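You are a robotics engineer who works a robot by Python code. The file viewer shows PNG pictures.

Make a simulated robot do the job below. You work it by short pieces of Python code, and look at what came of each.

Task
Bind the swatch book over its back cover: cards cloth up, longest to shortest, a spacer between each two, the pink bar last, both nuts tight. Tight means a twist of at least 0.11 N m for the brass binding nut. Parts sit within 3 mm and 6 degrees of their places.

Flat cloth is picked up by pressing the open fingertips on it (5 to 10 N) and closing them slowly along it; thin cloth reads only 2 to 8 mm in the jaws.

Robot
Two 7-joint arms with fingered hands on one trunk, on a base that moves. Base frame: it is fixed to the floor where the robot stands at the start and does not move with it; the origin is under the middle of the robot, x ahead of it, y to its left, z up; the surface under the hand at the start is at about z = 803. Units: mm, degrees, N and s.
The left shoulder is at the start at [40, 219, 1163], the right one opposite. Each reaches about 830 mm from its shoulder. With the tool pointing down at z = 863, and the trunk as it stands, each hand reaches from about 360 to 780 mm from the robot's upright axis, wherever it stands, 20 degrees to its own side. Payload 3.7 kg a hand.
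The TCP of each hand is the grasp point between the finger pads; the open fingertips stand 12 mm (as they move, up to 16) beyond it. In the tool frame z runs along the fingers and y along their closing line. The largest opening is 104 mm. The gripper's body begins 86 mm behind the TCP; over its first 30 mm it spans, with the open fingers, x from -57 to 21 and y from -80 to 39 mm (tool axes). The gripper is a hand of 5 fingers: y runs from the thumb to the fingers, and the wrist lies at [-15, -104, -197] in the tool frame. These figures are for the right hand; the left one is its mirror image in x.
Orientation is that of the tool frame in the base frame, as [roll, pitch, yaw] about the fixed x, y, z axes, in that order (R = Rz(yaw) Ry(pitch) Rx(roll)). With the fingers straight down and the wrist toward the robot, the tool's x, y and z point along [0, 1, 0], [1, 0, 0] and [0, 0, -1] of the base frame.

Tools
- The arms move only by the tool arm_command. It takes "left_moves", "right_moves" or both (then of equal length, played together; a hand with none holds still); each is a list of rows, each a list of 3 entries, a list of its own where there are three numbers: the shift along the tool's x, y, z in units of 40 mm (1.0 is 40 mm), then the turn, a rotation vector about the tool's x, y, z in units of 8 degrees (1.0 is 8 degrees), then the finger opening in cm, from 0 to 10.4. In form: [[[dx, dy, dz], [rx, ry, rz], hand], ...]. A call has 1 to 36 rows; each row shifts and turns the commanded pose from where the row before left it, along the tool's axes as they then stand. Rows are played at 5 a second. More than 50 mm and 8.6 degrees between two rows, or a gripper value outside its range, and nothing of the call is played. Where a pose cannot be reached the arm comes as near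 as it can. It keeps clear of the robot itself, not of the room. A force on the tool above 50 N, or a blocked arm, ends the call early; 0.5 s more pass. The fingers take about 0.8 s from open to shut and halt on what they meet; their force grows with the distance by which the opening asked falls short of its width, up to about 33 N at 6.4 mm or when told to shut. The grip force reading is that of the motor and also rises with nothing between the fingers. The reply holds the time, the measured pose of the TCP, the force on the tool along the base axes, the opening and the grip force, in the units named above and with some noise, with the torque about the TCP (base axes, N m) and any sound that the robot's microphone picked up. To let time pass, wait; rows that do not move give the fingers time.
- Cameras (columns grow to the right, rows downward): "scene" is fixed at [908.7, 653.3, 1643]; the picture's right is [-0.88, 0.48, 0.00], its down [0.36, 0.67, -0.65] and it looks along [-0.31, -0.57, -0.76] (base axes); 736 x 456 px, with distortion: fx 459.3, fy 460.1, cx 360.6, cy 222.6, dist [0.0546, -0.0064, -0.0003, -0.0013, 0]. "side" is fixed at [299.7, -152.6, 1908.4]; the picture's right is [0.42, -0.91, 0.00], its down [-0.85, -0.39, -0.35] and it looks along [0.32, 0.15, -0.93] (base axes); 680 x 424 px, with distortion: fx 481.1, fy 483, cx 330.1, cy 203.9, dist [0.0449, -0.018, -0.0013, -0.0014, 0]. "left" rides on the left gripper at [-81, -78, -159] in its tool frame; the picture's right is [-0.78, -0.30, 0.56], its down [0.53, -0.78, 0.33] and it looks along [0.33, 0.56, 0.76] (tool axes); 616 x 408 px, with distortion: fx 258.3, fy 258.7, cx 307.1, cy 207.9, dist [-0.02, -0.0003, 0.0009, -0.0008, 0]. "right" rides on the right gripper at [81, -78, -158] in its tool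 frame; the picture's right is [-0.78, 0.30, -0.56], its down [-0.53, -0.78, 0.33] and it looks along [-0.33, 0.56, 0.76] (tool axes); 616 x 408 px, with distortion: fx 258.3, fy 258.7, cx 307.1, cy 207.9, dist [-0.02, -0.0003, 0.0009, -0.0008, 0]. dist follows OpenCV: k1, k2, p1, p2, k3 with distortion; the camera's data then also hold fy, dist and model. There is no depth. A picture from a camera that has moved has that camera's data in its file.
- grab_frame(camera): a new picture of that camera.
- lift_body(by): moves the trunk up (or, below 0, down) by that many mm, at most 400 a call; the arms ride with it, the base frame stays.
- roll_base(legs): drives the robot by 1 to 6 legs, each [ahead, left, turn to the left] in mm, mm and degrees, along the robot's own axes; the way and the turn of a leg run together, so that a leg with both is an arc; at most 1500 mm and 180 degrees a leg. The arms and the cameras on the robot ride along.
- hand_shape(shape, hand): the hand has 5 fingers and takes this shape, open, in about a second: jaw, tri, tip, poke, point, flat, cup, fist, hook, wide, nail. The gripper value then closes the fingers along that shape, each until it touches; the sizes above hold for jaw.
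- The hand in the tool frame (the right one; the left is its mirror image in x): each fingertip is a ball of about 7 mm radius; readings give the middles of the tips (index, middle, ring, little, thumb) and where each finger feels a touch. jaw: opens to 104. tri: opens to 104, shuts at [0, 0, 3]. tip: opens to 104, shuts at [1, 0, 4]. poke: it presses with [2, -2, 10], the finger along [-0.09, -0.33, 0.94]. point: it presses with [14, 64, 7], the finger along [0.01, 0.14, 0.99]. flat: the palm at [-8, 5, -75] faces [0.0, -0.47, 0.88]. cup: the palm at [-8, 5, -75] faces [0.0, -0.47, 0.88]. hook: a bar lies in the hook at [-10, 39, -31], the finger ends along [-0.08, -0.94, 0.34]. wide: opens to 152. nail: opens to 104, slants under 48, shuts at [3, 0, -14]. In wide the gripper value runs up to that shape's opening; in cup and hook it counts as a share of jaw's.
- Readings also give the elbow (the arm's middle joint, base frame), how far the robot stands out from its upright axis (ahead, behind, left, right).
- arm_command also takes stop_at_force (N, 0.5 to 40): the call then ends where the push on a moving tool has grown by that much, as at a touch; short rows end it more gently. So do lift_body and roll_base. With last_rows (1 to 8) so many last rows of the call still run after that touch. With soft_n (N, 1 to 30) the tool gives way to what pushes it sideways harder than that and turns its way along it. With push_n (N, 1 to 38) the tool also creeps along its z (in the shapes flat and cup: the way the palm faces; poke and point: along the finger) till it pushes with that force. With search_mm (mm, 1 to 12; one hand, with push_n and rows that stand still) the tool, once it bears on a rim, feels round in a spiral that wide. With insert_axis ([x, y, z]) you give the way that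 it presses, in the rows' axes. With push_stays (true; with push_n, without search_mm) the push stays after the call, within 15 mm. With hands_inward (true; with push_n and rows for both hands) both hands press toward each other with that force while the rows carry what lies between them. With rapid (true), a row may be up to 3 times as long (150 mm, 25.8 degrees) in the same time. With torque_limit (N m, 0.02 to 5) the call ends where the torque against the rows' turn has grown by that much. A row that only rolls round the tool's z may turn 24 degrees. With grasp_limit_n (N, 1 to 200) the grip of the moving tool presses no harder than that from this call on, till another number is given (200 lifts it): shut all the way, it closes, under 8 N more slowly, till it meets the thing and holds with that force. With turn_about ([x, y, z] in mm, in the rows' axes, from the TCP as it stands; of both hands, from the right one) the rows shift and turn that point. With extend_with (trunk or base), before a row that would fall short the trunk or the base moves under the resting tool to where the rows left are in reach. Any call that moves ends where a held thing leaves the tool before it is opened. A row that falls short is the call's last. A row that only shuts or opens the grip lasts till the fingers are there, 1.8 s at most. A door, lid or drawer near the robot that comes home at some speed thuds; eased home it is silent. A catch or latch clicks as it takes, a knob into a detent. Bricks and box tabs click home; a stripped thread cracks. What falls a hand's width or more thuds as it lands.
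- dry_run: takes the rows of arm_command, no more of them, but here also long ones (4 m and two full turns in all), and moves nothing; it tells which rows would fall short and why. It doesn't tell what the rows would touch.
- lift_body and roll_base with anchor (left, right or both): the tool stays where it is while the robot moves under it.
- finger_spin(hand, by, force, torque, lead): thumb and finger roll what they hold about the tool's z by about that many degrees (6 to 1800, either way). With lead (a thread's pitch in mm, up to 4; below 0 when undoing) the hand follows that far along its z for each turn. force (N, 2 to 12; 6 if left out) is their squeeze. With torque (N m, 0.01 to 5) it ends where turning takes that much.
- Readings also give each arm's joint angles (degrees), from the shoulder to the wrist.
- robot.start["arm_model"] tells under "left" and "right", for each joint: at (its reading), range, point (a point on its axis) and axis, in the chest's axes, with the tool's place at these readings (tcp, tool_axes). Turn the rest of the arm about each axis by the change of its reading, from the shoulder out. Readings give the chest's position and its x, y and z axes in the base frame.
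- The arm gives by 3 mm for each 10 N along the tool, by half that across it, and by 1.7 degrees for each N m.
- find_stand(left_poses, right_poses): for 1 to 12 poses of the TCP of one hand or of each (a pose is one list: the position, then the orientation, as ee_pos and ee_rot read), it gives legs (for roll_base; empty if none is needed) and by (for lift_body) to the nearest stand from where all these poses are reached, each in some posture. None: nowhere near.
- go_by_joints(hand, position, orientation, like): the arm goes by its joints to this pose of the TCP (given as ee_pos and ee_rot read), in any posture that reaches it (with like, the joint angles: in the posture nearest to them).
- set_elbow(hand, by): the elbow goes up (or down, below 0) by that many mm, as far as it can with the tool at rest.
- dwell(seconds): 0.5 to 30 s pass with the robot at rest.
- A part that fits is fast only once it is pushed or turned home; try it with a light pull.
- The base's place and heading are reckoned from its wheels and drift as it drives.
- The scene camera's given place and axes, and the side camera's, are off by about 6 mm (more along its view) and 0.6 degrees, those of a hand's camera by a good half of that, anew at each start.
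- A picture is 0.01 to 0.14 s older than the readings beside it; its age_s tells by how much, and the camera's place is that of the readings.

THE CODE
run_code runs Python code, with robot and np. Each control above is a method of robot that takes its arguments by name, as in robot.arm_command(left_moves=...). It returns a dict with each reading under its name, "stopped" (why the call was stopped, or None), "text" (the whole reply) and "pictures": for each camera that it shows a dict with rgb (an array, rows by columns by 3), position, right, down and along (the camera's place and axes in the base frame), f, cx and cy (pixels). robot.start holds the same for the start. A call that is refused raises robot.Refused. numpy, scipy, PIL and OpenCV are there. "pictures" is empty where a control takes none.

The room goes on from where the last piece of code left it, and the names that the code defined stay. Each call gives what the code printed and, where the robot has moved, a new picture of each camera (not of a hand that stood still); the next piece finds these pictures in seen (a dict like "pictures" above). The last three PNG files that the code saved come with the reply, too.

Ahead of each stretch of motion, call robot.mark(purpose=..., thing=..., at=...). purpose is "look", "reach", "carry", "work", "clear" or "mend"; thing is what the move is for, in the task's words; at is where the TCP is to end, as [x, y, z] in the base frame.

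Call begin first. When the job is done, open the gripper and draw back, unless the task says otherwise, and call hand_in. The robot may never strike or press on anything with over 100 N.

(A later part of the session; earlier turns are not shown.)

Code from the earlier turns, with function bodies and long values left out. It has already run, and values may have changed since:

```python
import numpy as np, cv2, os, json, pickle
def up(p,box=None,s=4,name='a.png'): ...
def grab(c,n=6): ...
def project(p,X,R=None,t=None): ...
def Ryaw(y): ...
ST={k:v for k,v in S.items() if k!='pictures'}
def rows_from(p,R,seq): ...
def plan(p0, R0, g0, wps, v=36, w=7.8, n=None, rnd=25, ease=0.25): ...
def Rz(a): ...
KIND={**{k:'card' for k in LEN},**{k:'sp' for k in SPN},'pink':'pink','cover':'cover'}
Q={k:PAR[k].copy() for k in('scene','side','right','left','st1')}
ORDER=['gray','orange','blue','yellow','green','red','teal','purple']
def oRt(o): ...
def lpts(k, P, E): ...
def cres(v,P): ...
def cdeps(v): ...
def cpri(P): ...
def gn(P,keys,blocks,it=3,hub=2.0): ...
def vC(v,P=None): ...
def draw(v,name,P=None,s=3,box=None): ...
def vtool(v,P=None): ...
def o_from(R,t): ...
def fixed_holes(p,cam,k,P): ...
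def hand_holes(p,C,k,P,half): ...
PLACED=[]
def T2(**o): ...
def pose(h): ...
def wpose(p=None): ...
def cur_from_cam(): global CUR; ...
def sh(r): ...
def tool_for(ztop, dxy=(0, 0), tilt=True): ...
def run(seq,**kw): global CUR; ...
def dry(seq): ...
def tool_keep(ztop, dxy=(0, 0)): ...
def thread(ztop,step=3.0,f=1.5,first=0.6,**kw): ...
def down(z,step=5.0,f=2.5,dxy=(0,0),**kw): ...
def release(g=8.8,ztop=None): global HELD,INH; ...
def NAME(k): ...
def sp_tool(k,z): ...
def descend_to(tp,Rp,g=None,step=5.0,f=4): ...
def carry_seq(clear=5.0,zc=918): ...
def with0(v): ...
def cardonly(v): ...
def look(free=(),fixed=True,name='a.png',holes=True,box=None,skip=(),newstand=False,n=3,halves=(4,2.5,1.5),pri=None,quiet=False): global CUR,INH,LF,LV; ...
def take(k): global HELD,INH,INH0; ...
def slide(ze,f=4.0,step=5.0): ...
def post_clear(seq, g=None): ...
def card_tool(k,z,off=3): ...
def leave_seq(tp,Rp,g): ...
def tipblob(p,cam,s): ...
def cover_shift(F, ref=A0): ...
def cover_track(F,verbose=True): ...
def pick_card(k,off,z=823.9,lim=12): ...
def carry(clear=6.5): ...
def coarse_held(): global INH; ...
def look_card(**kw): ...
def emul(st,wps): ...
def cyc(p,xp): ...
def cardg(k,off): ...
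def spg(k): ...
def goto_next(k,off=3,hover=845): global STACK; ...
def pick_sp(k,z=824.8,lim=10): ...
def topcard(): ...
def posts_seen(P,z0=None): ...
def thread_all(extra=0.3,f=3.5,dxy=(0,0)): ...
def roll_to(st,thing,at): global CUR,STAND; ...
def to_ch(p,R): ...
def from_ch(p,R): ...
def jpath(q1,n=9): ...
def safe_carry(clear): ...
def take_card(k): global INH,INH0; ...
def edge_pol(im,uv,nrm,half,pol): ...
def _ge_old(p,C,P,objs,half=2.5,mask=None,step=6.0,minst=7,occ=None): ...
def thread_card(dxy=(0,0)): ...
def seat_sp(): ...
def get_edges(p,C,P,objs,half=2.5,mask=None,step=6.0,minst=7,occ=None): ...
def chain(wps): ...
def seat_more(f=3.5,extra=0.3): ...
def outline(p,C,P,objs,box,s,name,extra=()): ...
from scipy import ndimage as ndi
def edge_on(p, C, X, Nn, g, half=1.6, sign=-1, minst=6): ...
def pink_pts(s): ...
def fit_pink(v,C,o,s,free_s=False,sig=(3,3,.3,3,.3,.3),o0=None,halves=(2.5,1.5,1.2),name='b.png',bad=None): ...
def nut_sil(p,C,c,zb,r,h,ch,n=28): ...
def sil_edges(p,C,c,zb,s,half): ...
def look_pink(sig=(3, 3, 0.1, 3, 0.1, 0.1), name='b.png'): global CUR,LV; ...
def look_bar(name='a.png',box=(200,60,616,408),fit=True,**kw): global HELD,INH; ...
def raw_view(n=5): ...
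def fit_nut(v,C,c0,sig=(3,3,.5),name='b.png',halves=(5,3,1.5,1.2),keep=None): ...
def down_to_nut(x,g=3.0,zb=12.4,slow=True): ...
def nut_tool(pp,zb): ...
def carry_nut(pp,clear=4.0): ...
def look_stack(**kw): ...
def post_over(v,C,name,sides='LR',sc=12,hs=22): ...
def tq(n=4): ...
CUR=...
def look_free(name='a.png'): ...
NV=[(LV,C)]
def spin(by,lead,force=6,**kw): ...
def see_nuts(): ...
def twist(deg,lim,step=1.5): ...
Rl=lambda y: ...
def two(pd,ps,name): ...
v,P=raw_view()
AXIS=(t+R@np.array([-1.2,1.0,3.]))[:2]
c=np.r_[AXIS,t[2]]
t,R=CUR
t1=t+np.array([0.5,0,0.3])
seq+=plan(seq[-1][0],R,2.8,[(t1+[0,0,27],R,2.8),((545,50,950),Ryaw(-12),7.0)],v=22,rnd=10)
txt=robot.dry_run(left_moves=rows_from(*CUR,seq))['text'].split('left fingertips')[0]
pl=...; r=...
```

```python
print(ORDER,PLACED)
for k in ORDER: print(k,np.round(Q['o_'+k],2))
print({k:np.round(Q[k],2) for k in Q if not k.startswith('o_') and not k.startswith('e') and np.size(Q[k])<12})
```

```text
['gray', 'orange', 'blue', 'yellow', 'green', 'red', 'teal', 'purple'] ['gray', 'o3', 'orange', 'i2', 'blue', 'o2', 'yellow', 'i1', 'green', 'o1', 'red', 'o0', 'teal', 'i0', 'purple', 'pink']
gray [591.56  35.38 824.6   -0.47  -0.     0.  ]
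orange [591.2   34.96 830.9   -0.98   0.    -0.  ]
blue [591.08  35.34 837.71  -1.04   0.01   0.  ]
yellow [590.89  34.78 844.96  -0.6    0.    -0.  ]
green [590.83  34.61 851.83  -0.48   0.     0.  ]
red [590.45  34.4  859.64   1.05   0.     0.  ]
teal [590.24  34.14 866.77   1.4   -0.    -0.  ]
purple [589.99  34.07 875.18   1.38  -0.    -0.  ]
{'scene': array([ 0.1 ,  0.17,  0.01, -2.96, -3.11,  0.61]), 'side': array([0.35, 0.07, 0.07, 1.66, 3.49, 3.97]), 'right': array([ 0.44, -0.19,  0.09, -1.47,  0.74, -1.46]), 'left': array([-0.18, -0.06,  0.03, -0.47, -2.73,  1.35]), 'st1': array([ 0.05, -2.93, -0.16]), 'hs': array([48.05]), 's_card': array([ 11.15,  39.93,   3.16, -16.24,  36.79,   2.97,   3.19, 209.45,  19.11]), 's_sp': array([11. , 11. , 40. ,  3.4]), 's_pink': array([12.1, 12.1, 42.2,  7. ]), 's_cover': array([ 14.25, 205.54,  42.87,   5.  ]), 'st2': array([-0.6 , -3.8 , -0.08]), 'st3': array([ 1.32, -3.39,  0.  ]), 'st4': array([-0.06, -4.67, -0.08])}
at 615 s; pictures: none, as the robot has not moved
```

```python
print(Q['o_cover'],Q['o_pink'])
CURs=CUR
for k in ORDER: Q['o_'+k][0]=589.8;Q['o_'+k][1]=34.6;Q['o_'+k][3]=-0.5
for k in PLACED:
    if KIND[k]=='sp': Q['o_'+k][0]=589.8;Q['o_'+k][1]=34.6;Q['o_'+k][3]=-0.5
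Q['o_pink'][[0,1,3]]=[589.8,34.6,-0.5]
P=look(skip=['pink'],holes=False,fixed=False,box=(270,120,550,350),n=8,halves=(3,2,1.5,1.2),free=ORDER,pri=[1.5,1.0,.15,1.5,.05,.05],name='a.png')
CUR=CURs
C=vC(LV,P)
outline(LV['full'],C,P,ORDER+['cover'],(275,130,545,350),5,'b.png')
```

```text
[590.85        34.55       818.47359358  -0.05846275  -0.00049681   0.00031075] [590.35856695  34.54461438 880.93966109   1.50499197   0.01284855   0.00310556]
tool [544.54  51.05 950.35] [-179.77   -0.17  -11.82] e [-0.08 -0.02  0.01  0.19 -0.45  1.13] sd [0.57 0.56 0.7 ] rms 0.25 176 []
   gray [590.31  34.63 824.6   -0.82  -0.     0.  ] +- [0.58 0.97 0.15 0.34 0.05 0.05] n 8 | to posts [-0.54  0.08 -0.76]
   orange [590.26  34.59 830.9   -1.31   0.    -0.  ] +- [0.52 0.74 0.15 0.27 0.05 0.05] n 19 | to posts [-0.59  0.04 -1.25]
   blue [590.14  34.62 837.7   -1.37   0.01   0.  ] +- [0.49 0.64 0.15 0.24 0.05 0.05] n 23 | to posts [-0.71  0.07 -1.31]
   yellow [589.7   34.82 844.96  -1.03   0.    -0.  ] +- [0.48 0.61 0.15 0.25 0.05 0.05] n 23 | to posts [-1.15  0.27 -0.97]
   green [589.73  34.55 851.83  -0.95   0.     0.  ] +- [0.47 0.58 0.15 0.25 0.05 0.05] n 23 | to posts [-1.12 -0.   -0.89]
   red [589.29  34.59 859.64  -0.08   0.     0.  ] +- [0.47 0.55 0.15 0.26 0.05 0.05] n 23 | to posts [-1.56  0.04 -0.02]
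   teal [589.31  34.6  866.77  -0.52  -0.    -0.  ] +- [0.48 0.52 0.15 0.27 0.05 0.05] n 23 | to posts [-1.54  0.05 -0.46]
   purple [589.    35.06 875.16  -0.47  -0.    -0.  ] +- [0.5  0.44 0.15 0.25 0.05 0.05] n 34 | to posts [-1.85  0.51 -0.41]
at 615 s; pictures: a.png, b.png
```

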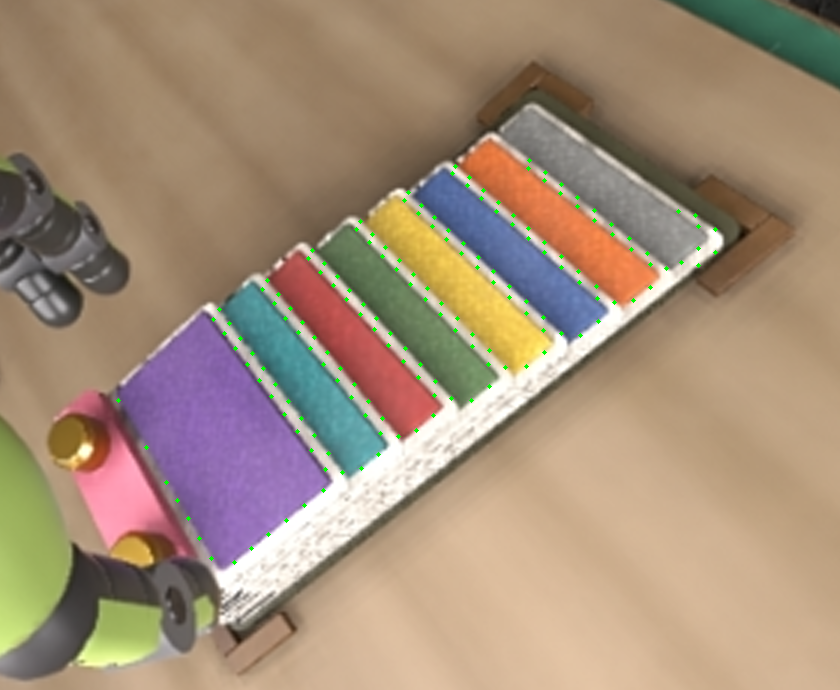

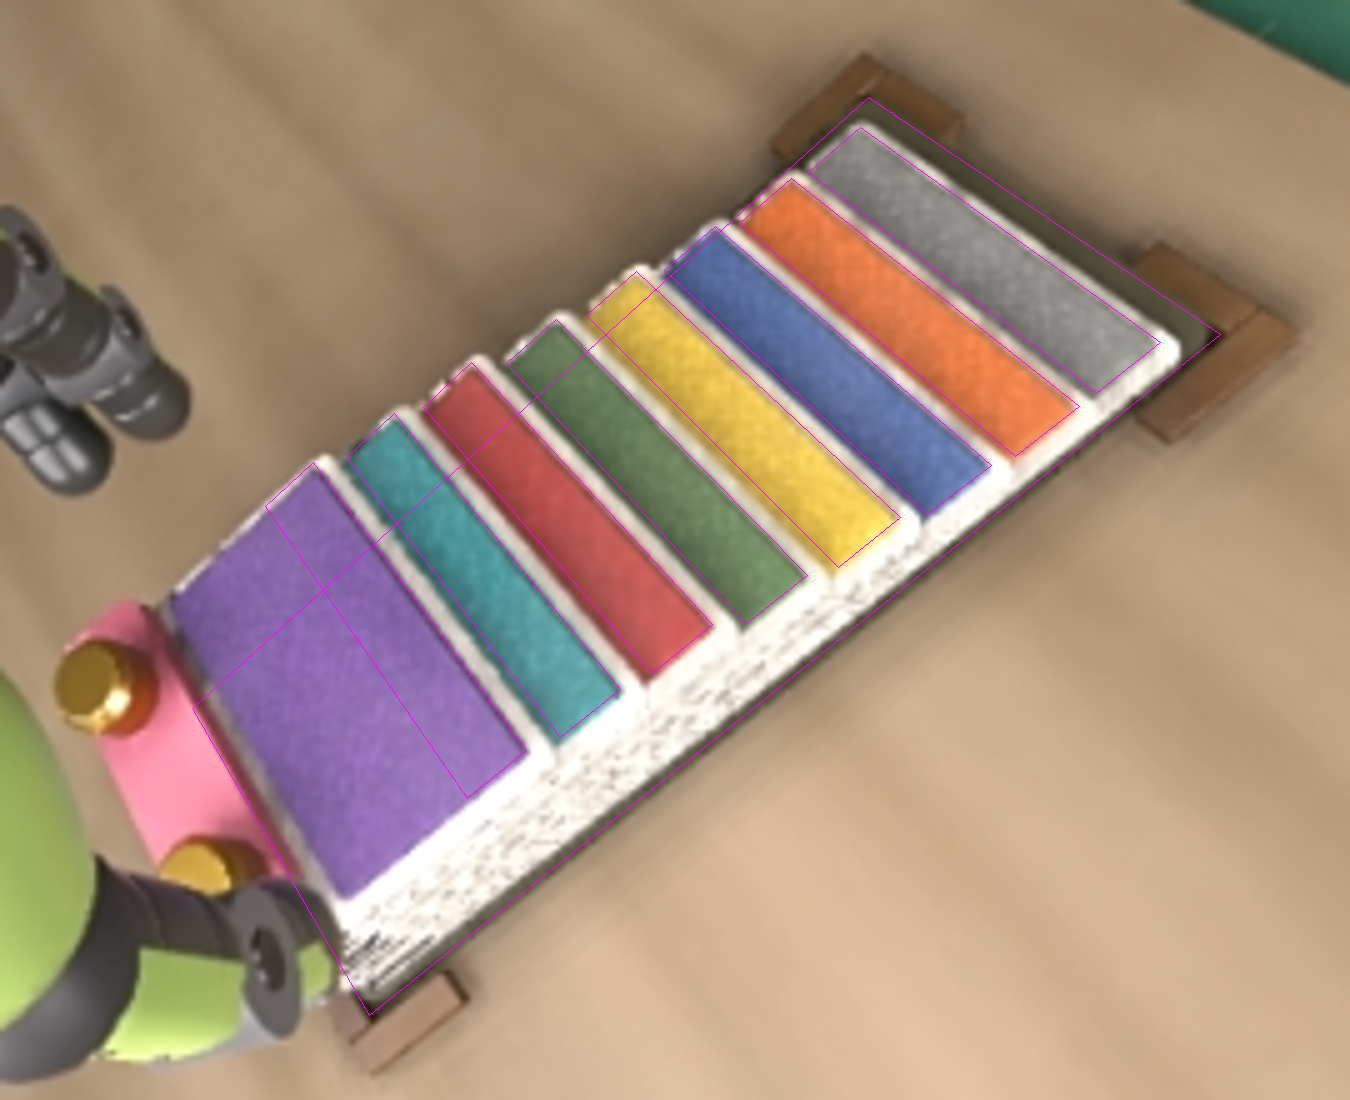

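```python
p=LV['full'];I=p['f32']
def prof_edge(p,C,A,B,nrm,ts,half=4,sign=1,ch=lambda c:c.sum(-1)):
    # edge offset (mm along nrm) of a 3D line, by the steepest step in brightness
    out=[]
    for s in ts:
        X=A+(B-A)*s;d=np.linspace(-half,half,81);uv=project(p,X[None]+d[:,None]*nrm[None],*C)
        val=ch(np.array([ndi.map_coordinates(p['f32'][...,c],[uv[:,1],uv[:,0]],order=3) for c in range(3)]).T)
        g=ndi.gaussian_filter1d(val,2,order=1)*sign;i=np.argmax(g);out.append((s,d[i],g[i]))
    return np.array(out)
Rc,tc=oRt(Q['o_cover']);W=lambda q:Rc@np.array(q,float)+tc
ts=np.linspace(0,1,13)
# left bottom edge of the cover against the board
e1=prof_edge(p,C,W([-180,42.87,-6]),W([-12,42.87,-6]),np.array([0,1.,0]),ts,half=4);print('left bottom',e1[:,1].round(1),e1[:,2].round(1))
# tail bottom edge / top edge
e2=prof_edge(p,C,W([-205.54,-22,0]),W([-205.54,22,0]),np.array([-1.,0,0]),ts,half=4);print('tail',e2[:,1].round(1),e2[:,2].round(1))
# gray card's left bottom edge against the cover
e3=prof_edge(p,C,W([-190,39.93,0]),W([-12,39.93,0]),np.array([0,1.,0]),ts,half=5,sign=-1);print('gray left bottom',e3[:,1].round(1),e3[:,2].round(1))
for k in ORDER:
    o=Q['o_'+k];L=Q['s_card'][7]-Q['s_card'][8]*ORDER.index(k);c=L/2-11.15
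    print(k,'centre x',round(o[0]-c,1),'y',round(o[1]-c*np.sin(np.radians(o[3])),2))
up(p,(420,130,550,240),10,'a.png')
```

```text
left bottom [-1.   0.  -0.2 -0.2 -0.3 -0.2 -0.2 -0.4 -0.4 -0.4 -0.5 -0.5 -0.6] [ 6.7 10.4  5.6 11.2 11.7 11.7 10.6 15.4 12.8 10.3 13.  11.  10. ]
tail [ 1.3  1.2  1.2  3.6  1.  -3.1  0.8 -3.1  1.4  3.6 -3.3 -3.4  2.7] [3.5 2.9 4.4 2.4 2.4 2.7 2.4 2.6 2.6 1.9 2.7 2.8 2.7]
gray left bottom [ 1.9  1.9  1.8  1.5  1.2  1.1  0.9  0.9  0.6  0.4  0.2  0.1 -0.2] [41.9 39.3 46.  54.8 44.6 41.8 40.9 40.5 31.4 36.5 40.  32.9 30.6]
gray centre x 496.7 y 35.97
orange centre x 506.2 y 36.51
blue centre x 515.7 y 36.4
yellow centre x 524.8 y 35.99
green centre x 534.4 y 35.47
red centre x 543.5 y 34.66
teal centre x 553.1 y 34.92
purple centre x 562.3 y 35.28
at 615 s; pictures: a.png
```

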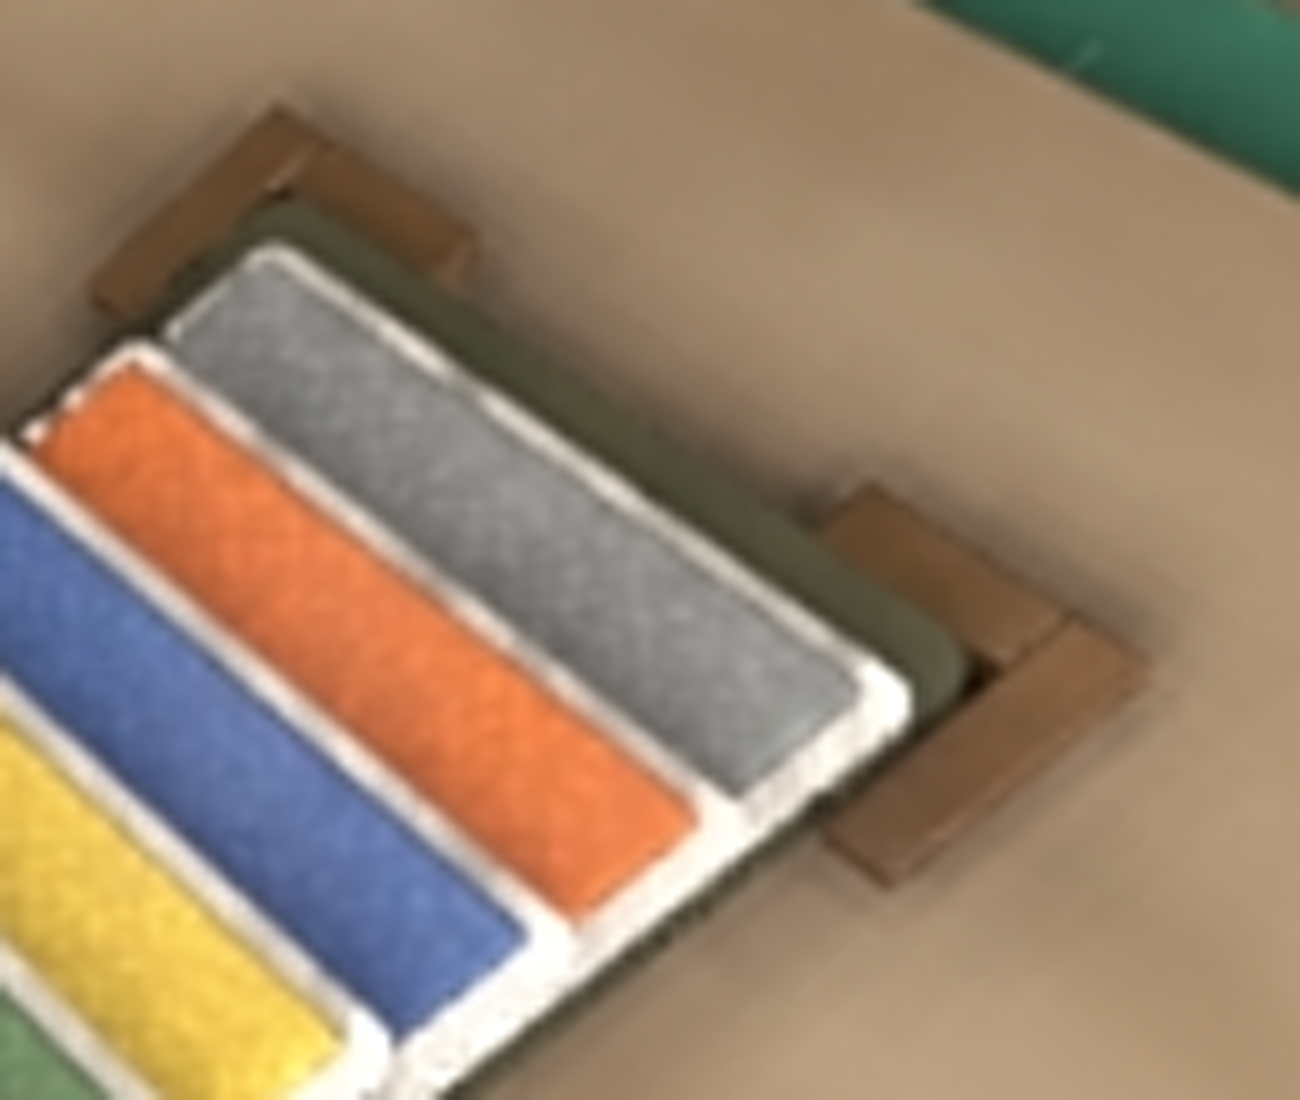

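```python
pl=grab('left',16)
up(pl,(330,270,410,345),14,'a.png')
if 'NV' in globals(): print(len(NV))
im=v['full'] if isinstance(v,dict) else None
# an earlier close view of the head, if one is kept
try:
    q=NV[-1][0]['full'];up(q,(290,200,410,330),9,'b.png')
except Exception as e: print(e)
```

```text
3
at 615 s; pictures: a.png, b.png
```

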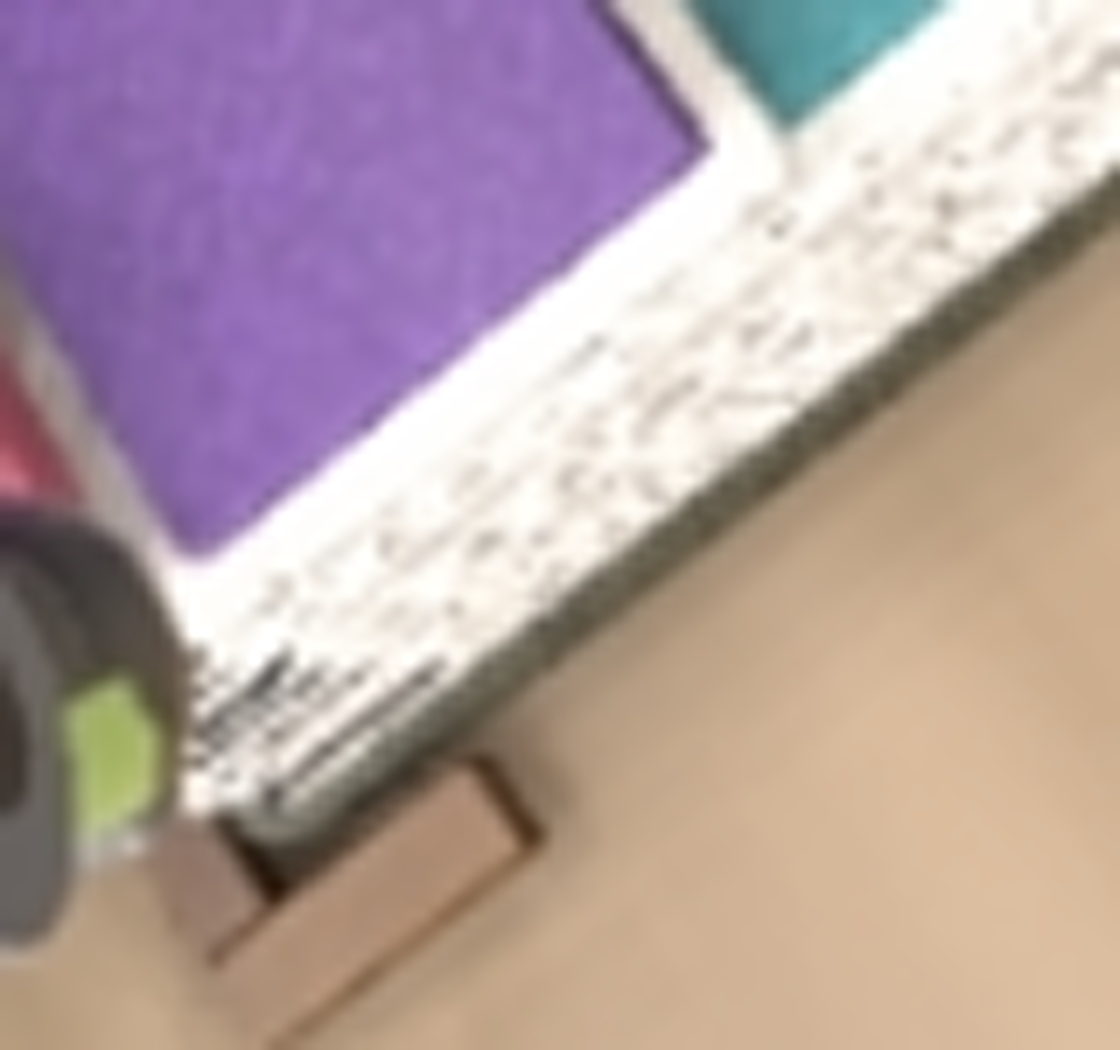

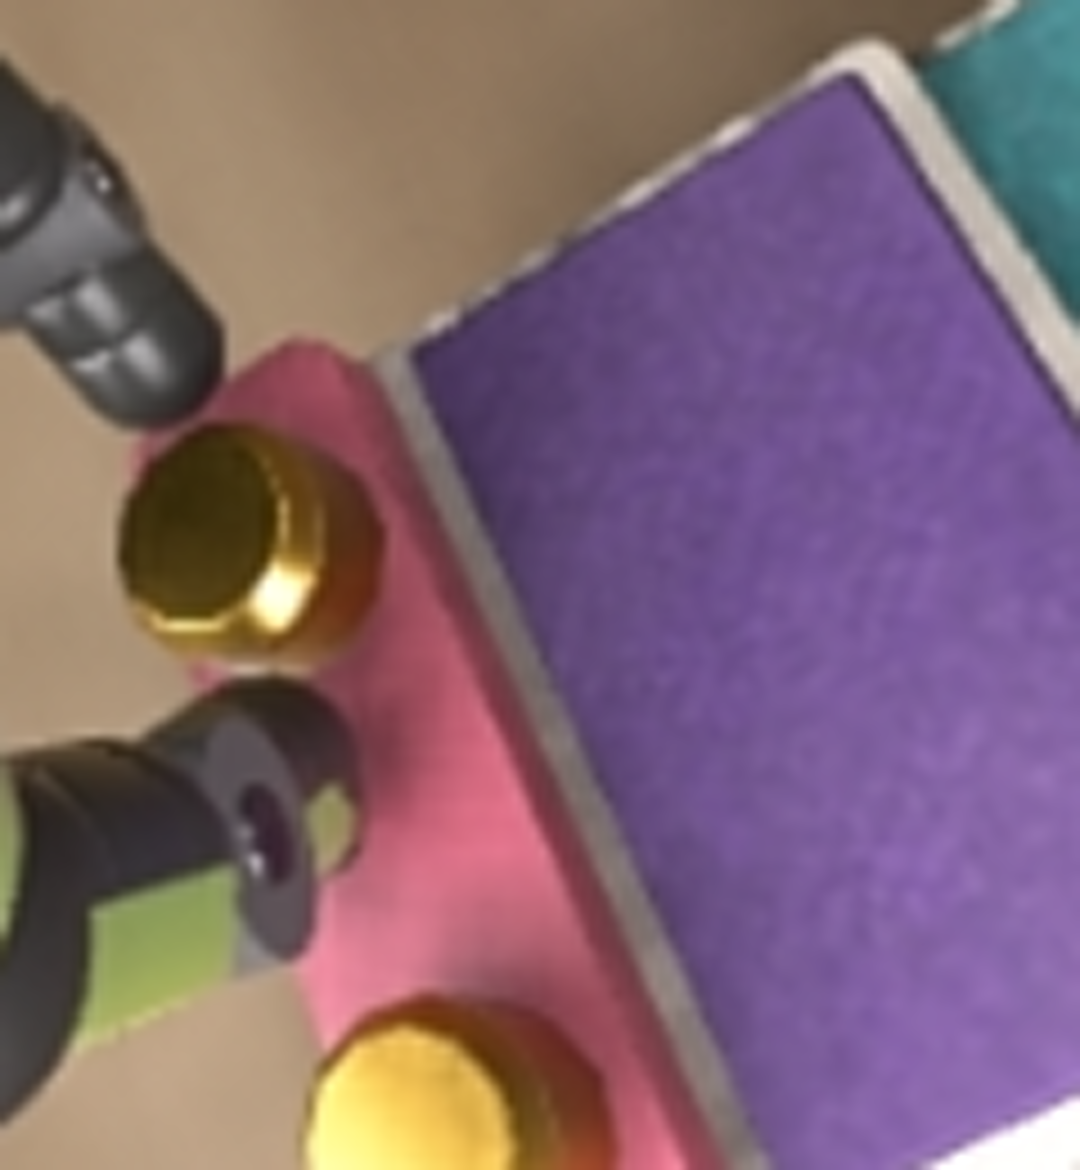

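```python
t,R=CUR
goal=np.array([470,110,1040.])
robot.mark(purpose='clear',thing='swatch book',at=[470,110,1040])
seq=plan(t,R,7.0,[(goal,R,10.4)],v=32)
txt=robot.dry_run(left_moves=rows_from(*CUR,seq))['text'].split('left fingertips')[0];print(len(seq),txt)
if 'every row' in txt:
    r=run(seq)
    ps=grab('scene',8);pd=grab('side',8);pl=grab('left',8)
    up(ps,(310,150,470,270),8,'a.png');up(pd,(225,195,355,345),8,'b.png');up(pl,None,2,'c.png')
```

```text
6 every row is in reach

t 616.8 stopped: None | read [469.0, 116.2, 1040.9] [-179.7, -0.1, -11.8] F [-0.4, -0.5, 0.4] T [-0.03, -0.02, 0.03] w 103.4 gf 0.1 q [87.3, 141.0, -60.7, 117.2, 138.8, -95.8, -58.1]
   {'left_fingertips': [[-9.4, 57.5, 3.4], [8.3, 59.1, 4.1], [24.6, -7.0, -55.3], [36.2, -8.3, -62.2], [-0.3, -60.6, 2.3]]}
at 617 s; pictures: scene, left, side, a.png, b.png, c.png
```

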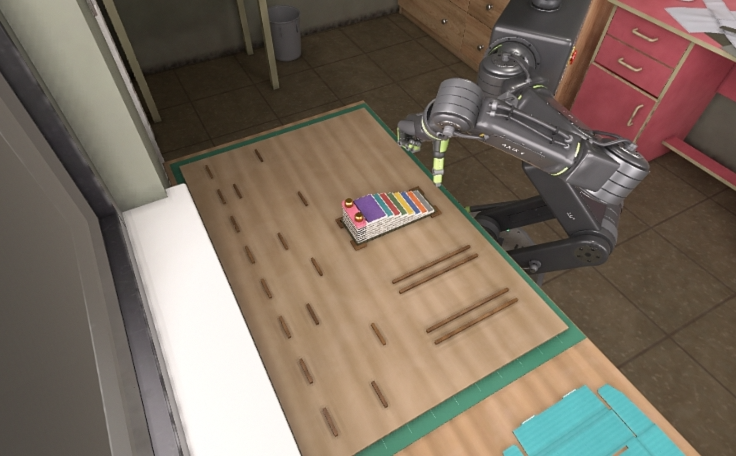

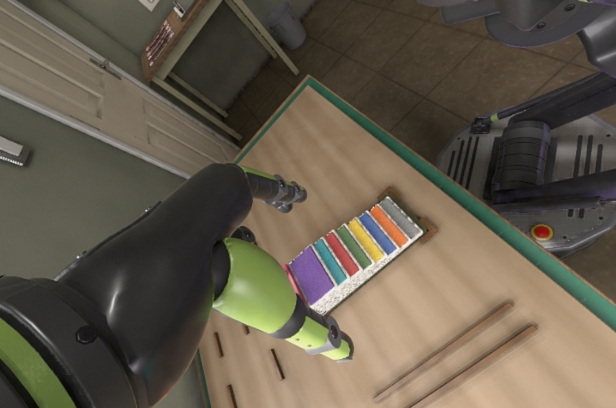

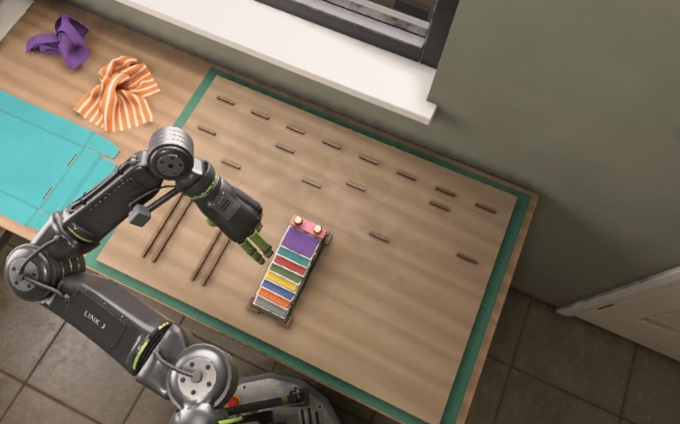

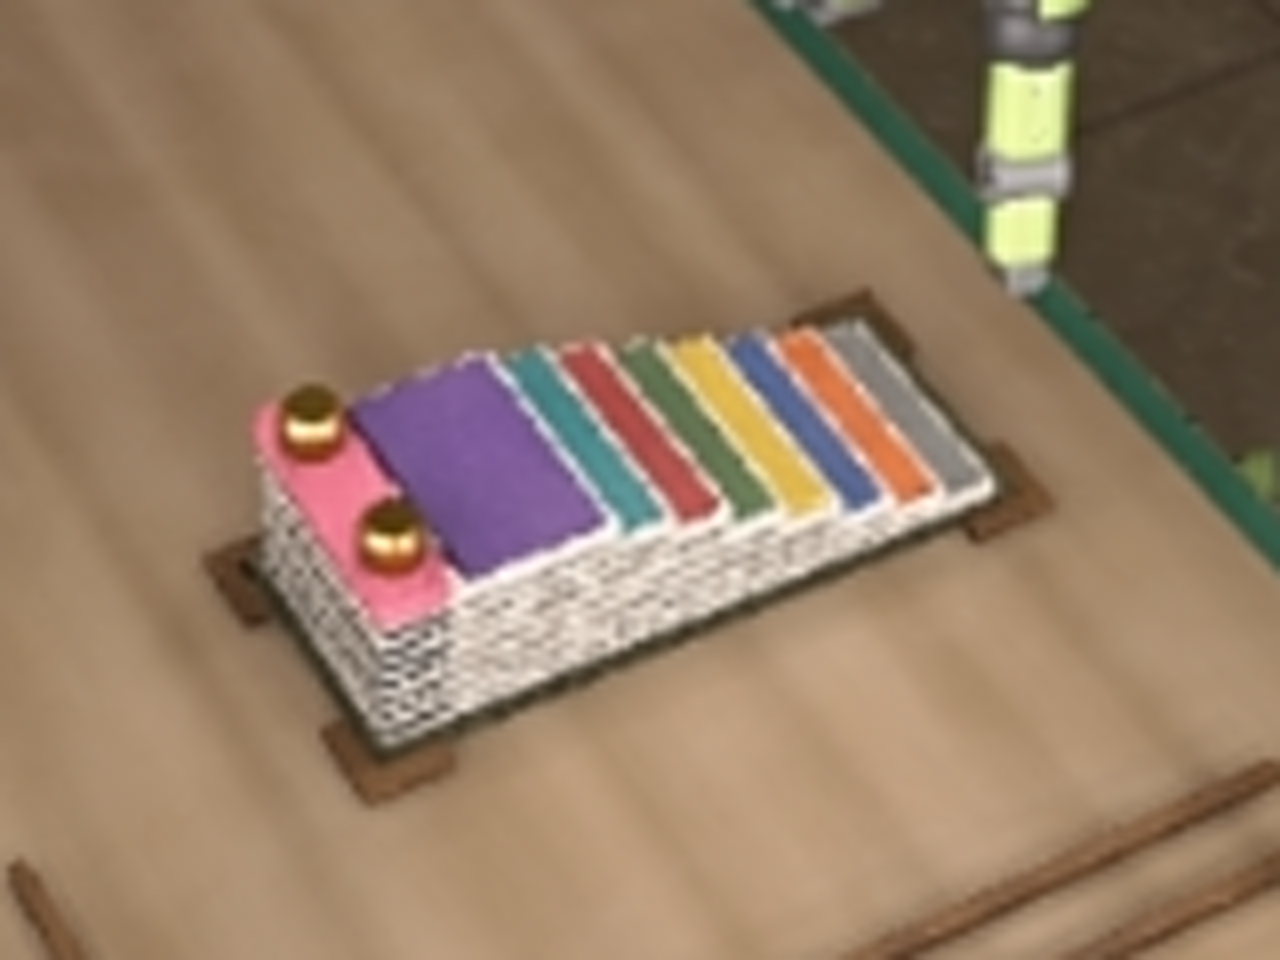

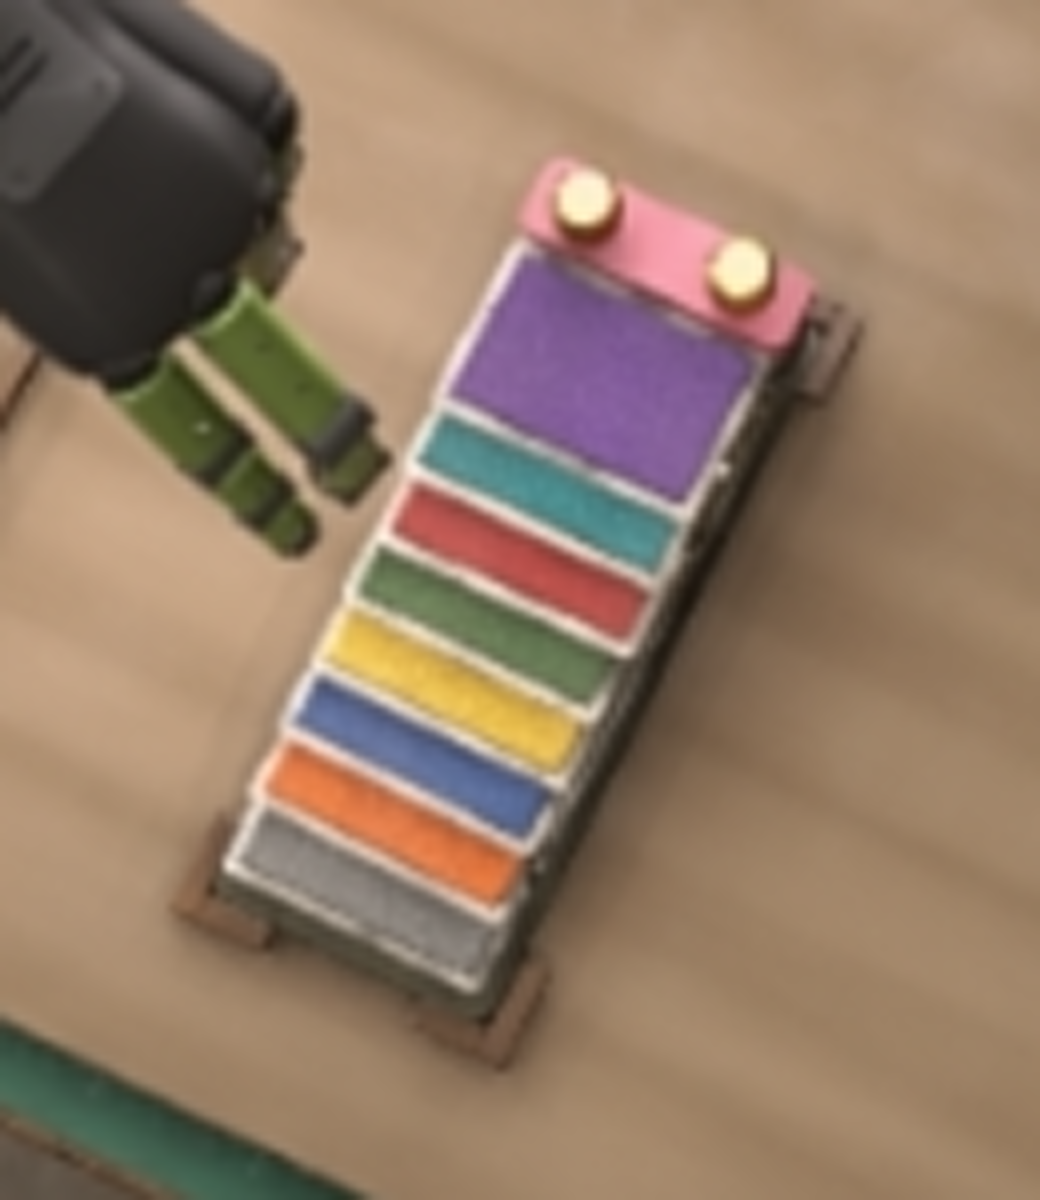

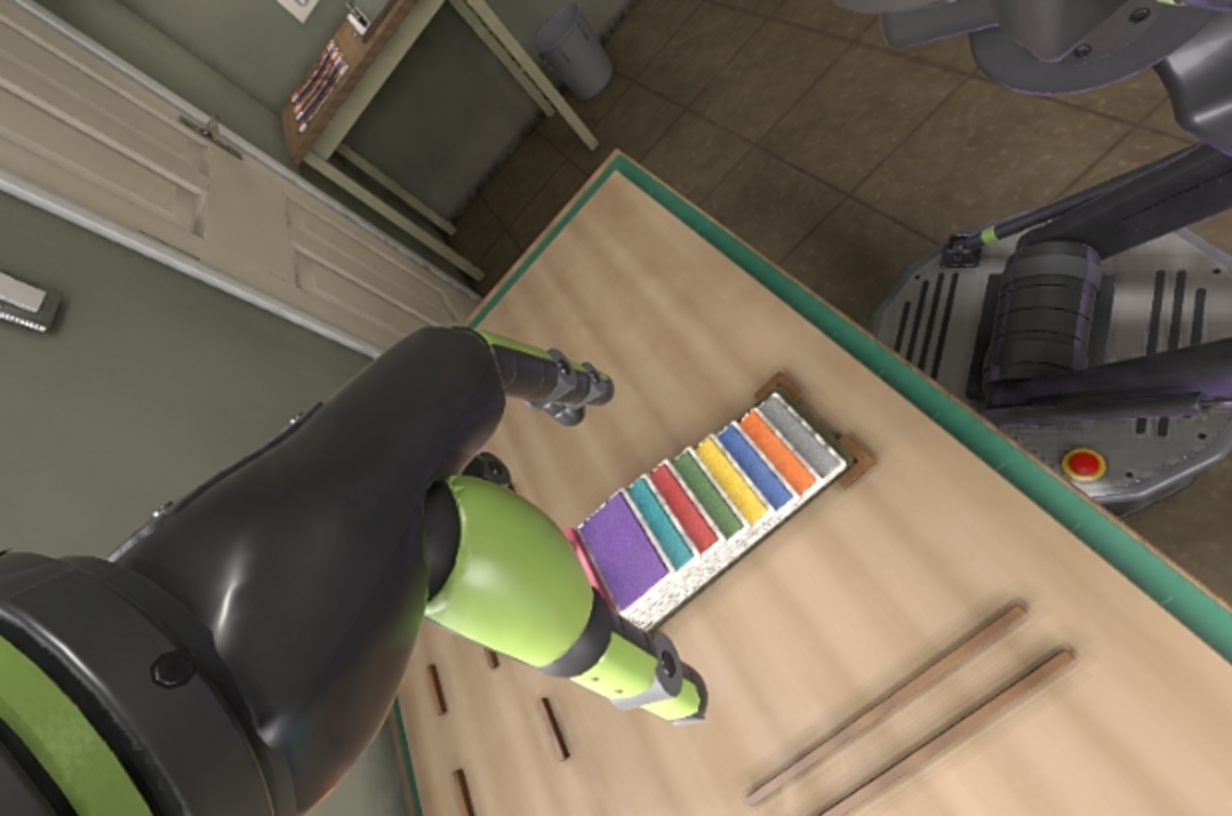

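Request:
hand_in()

```text
Handed in.
```

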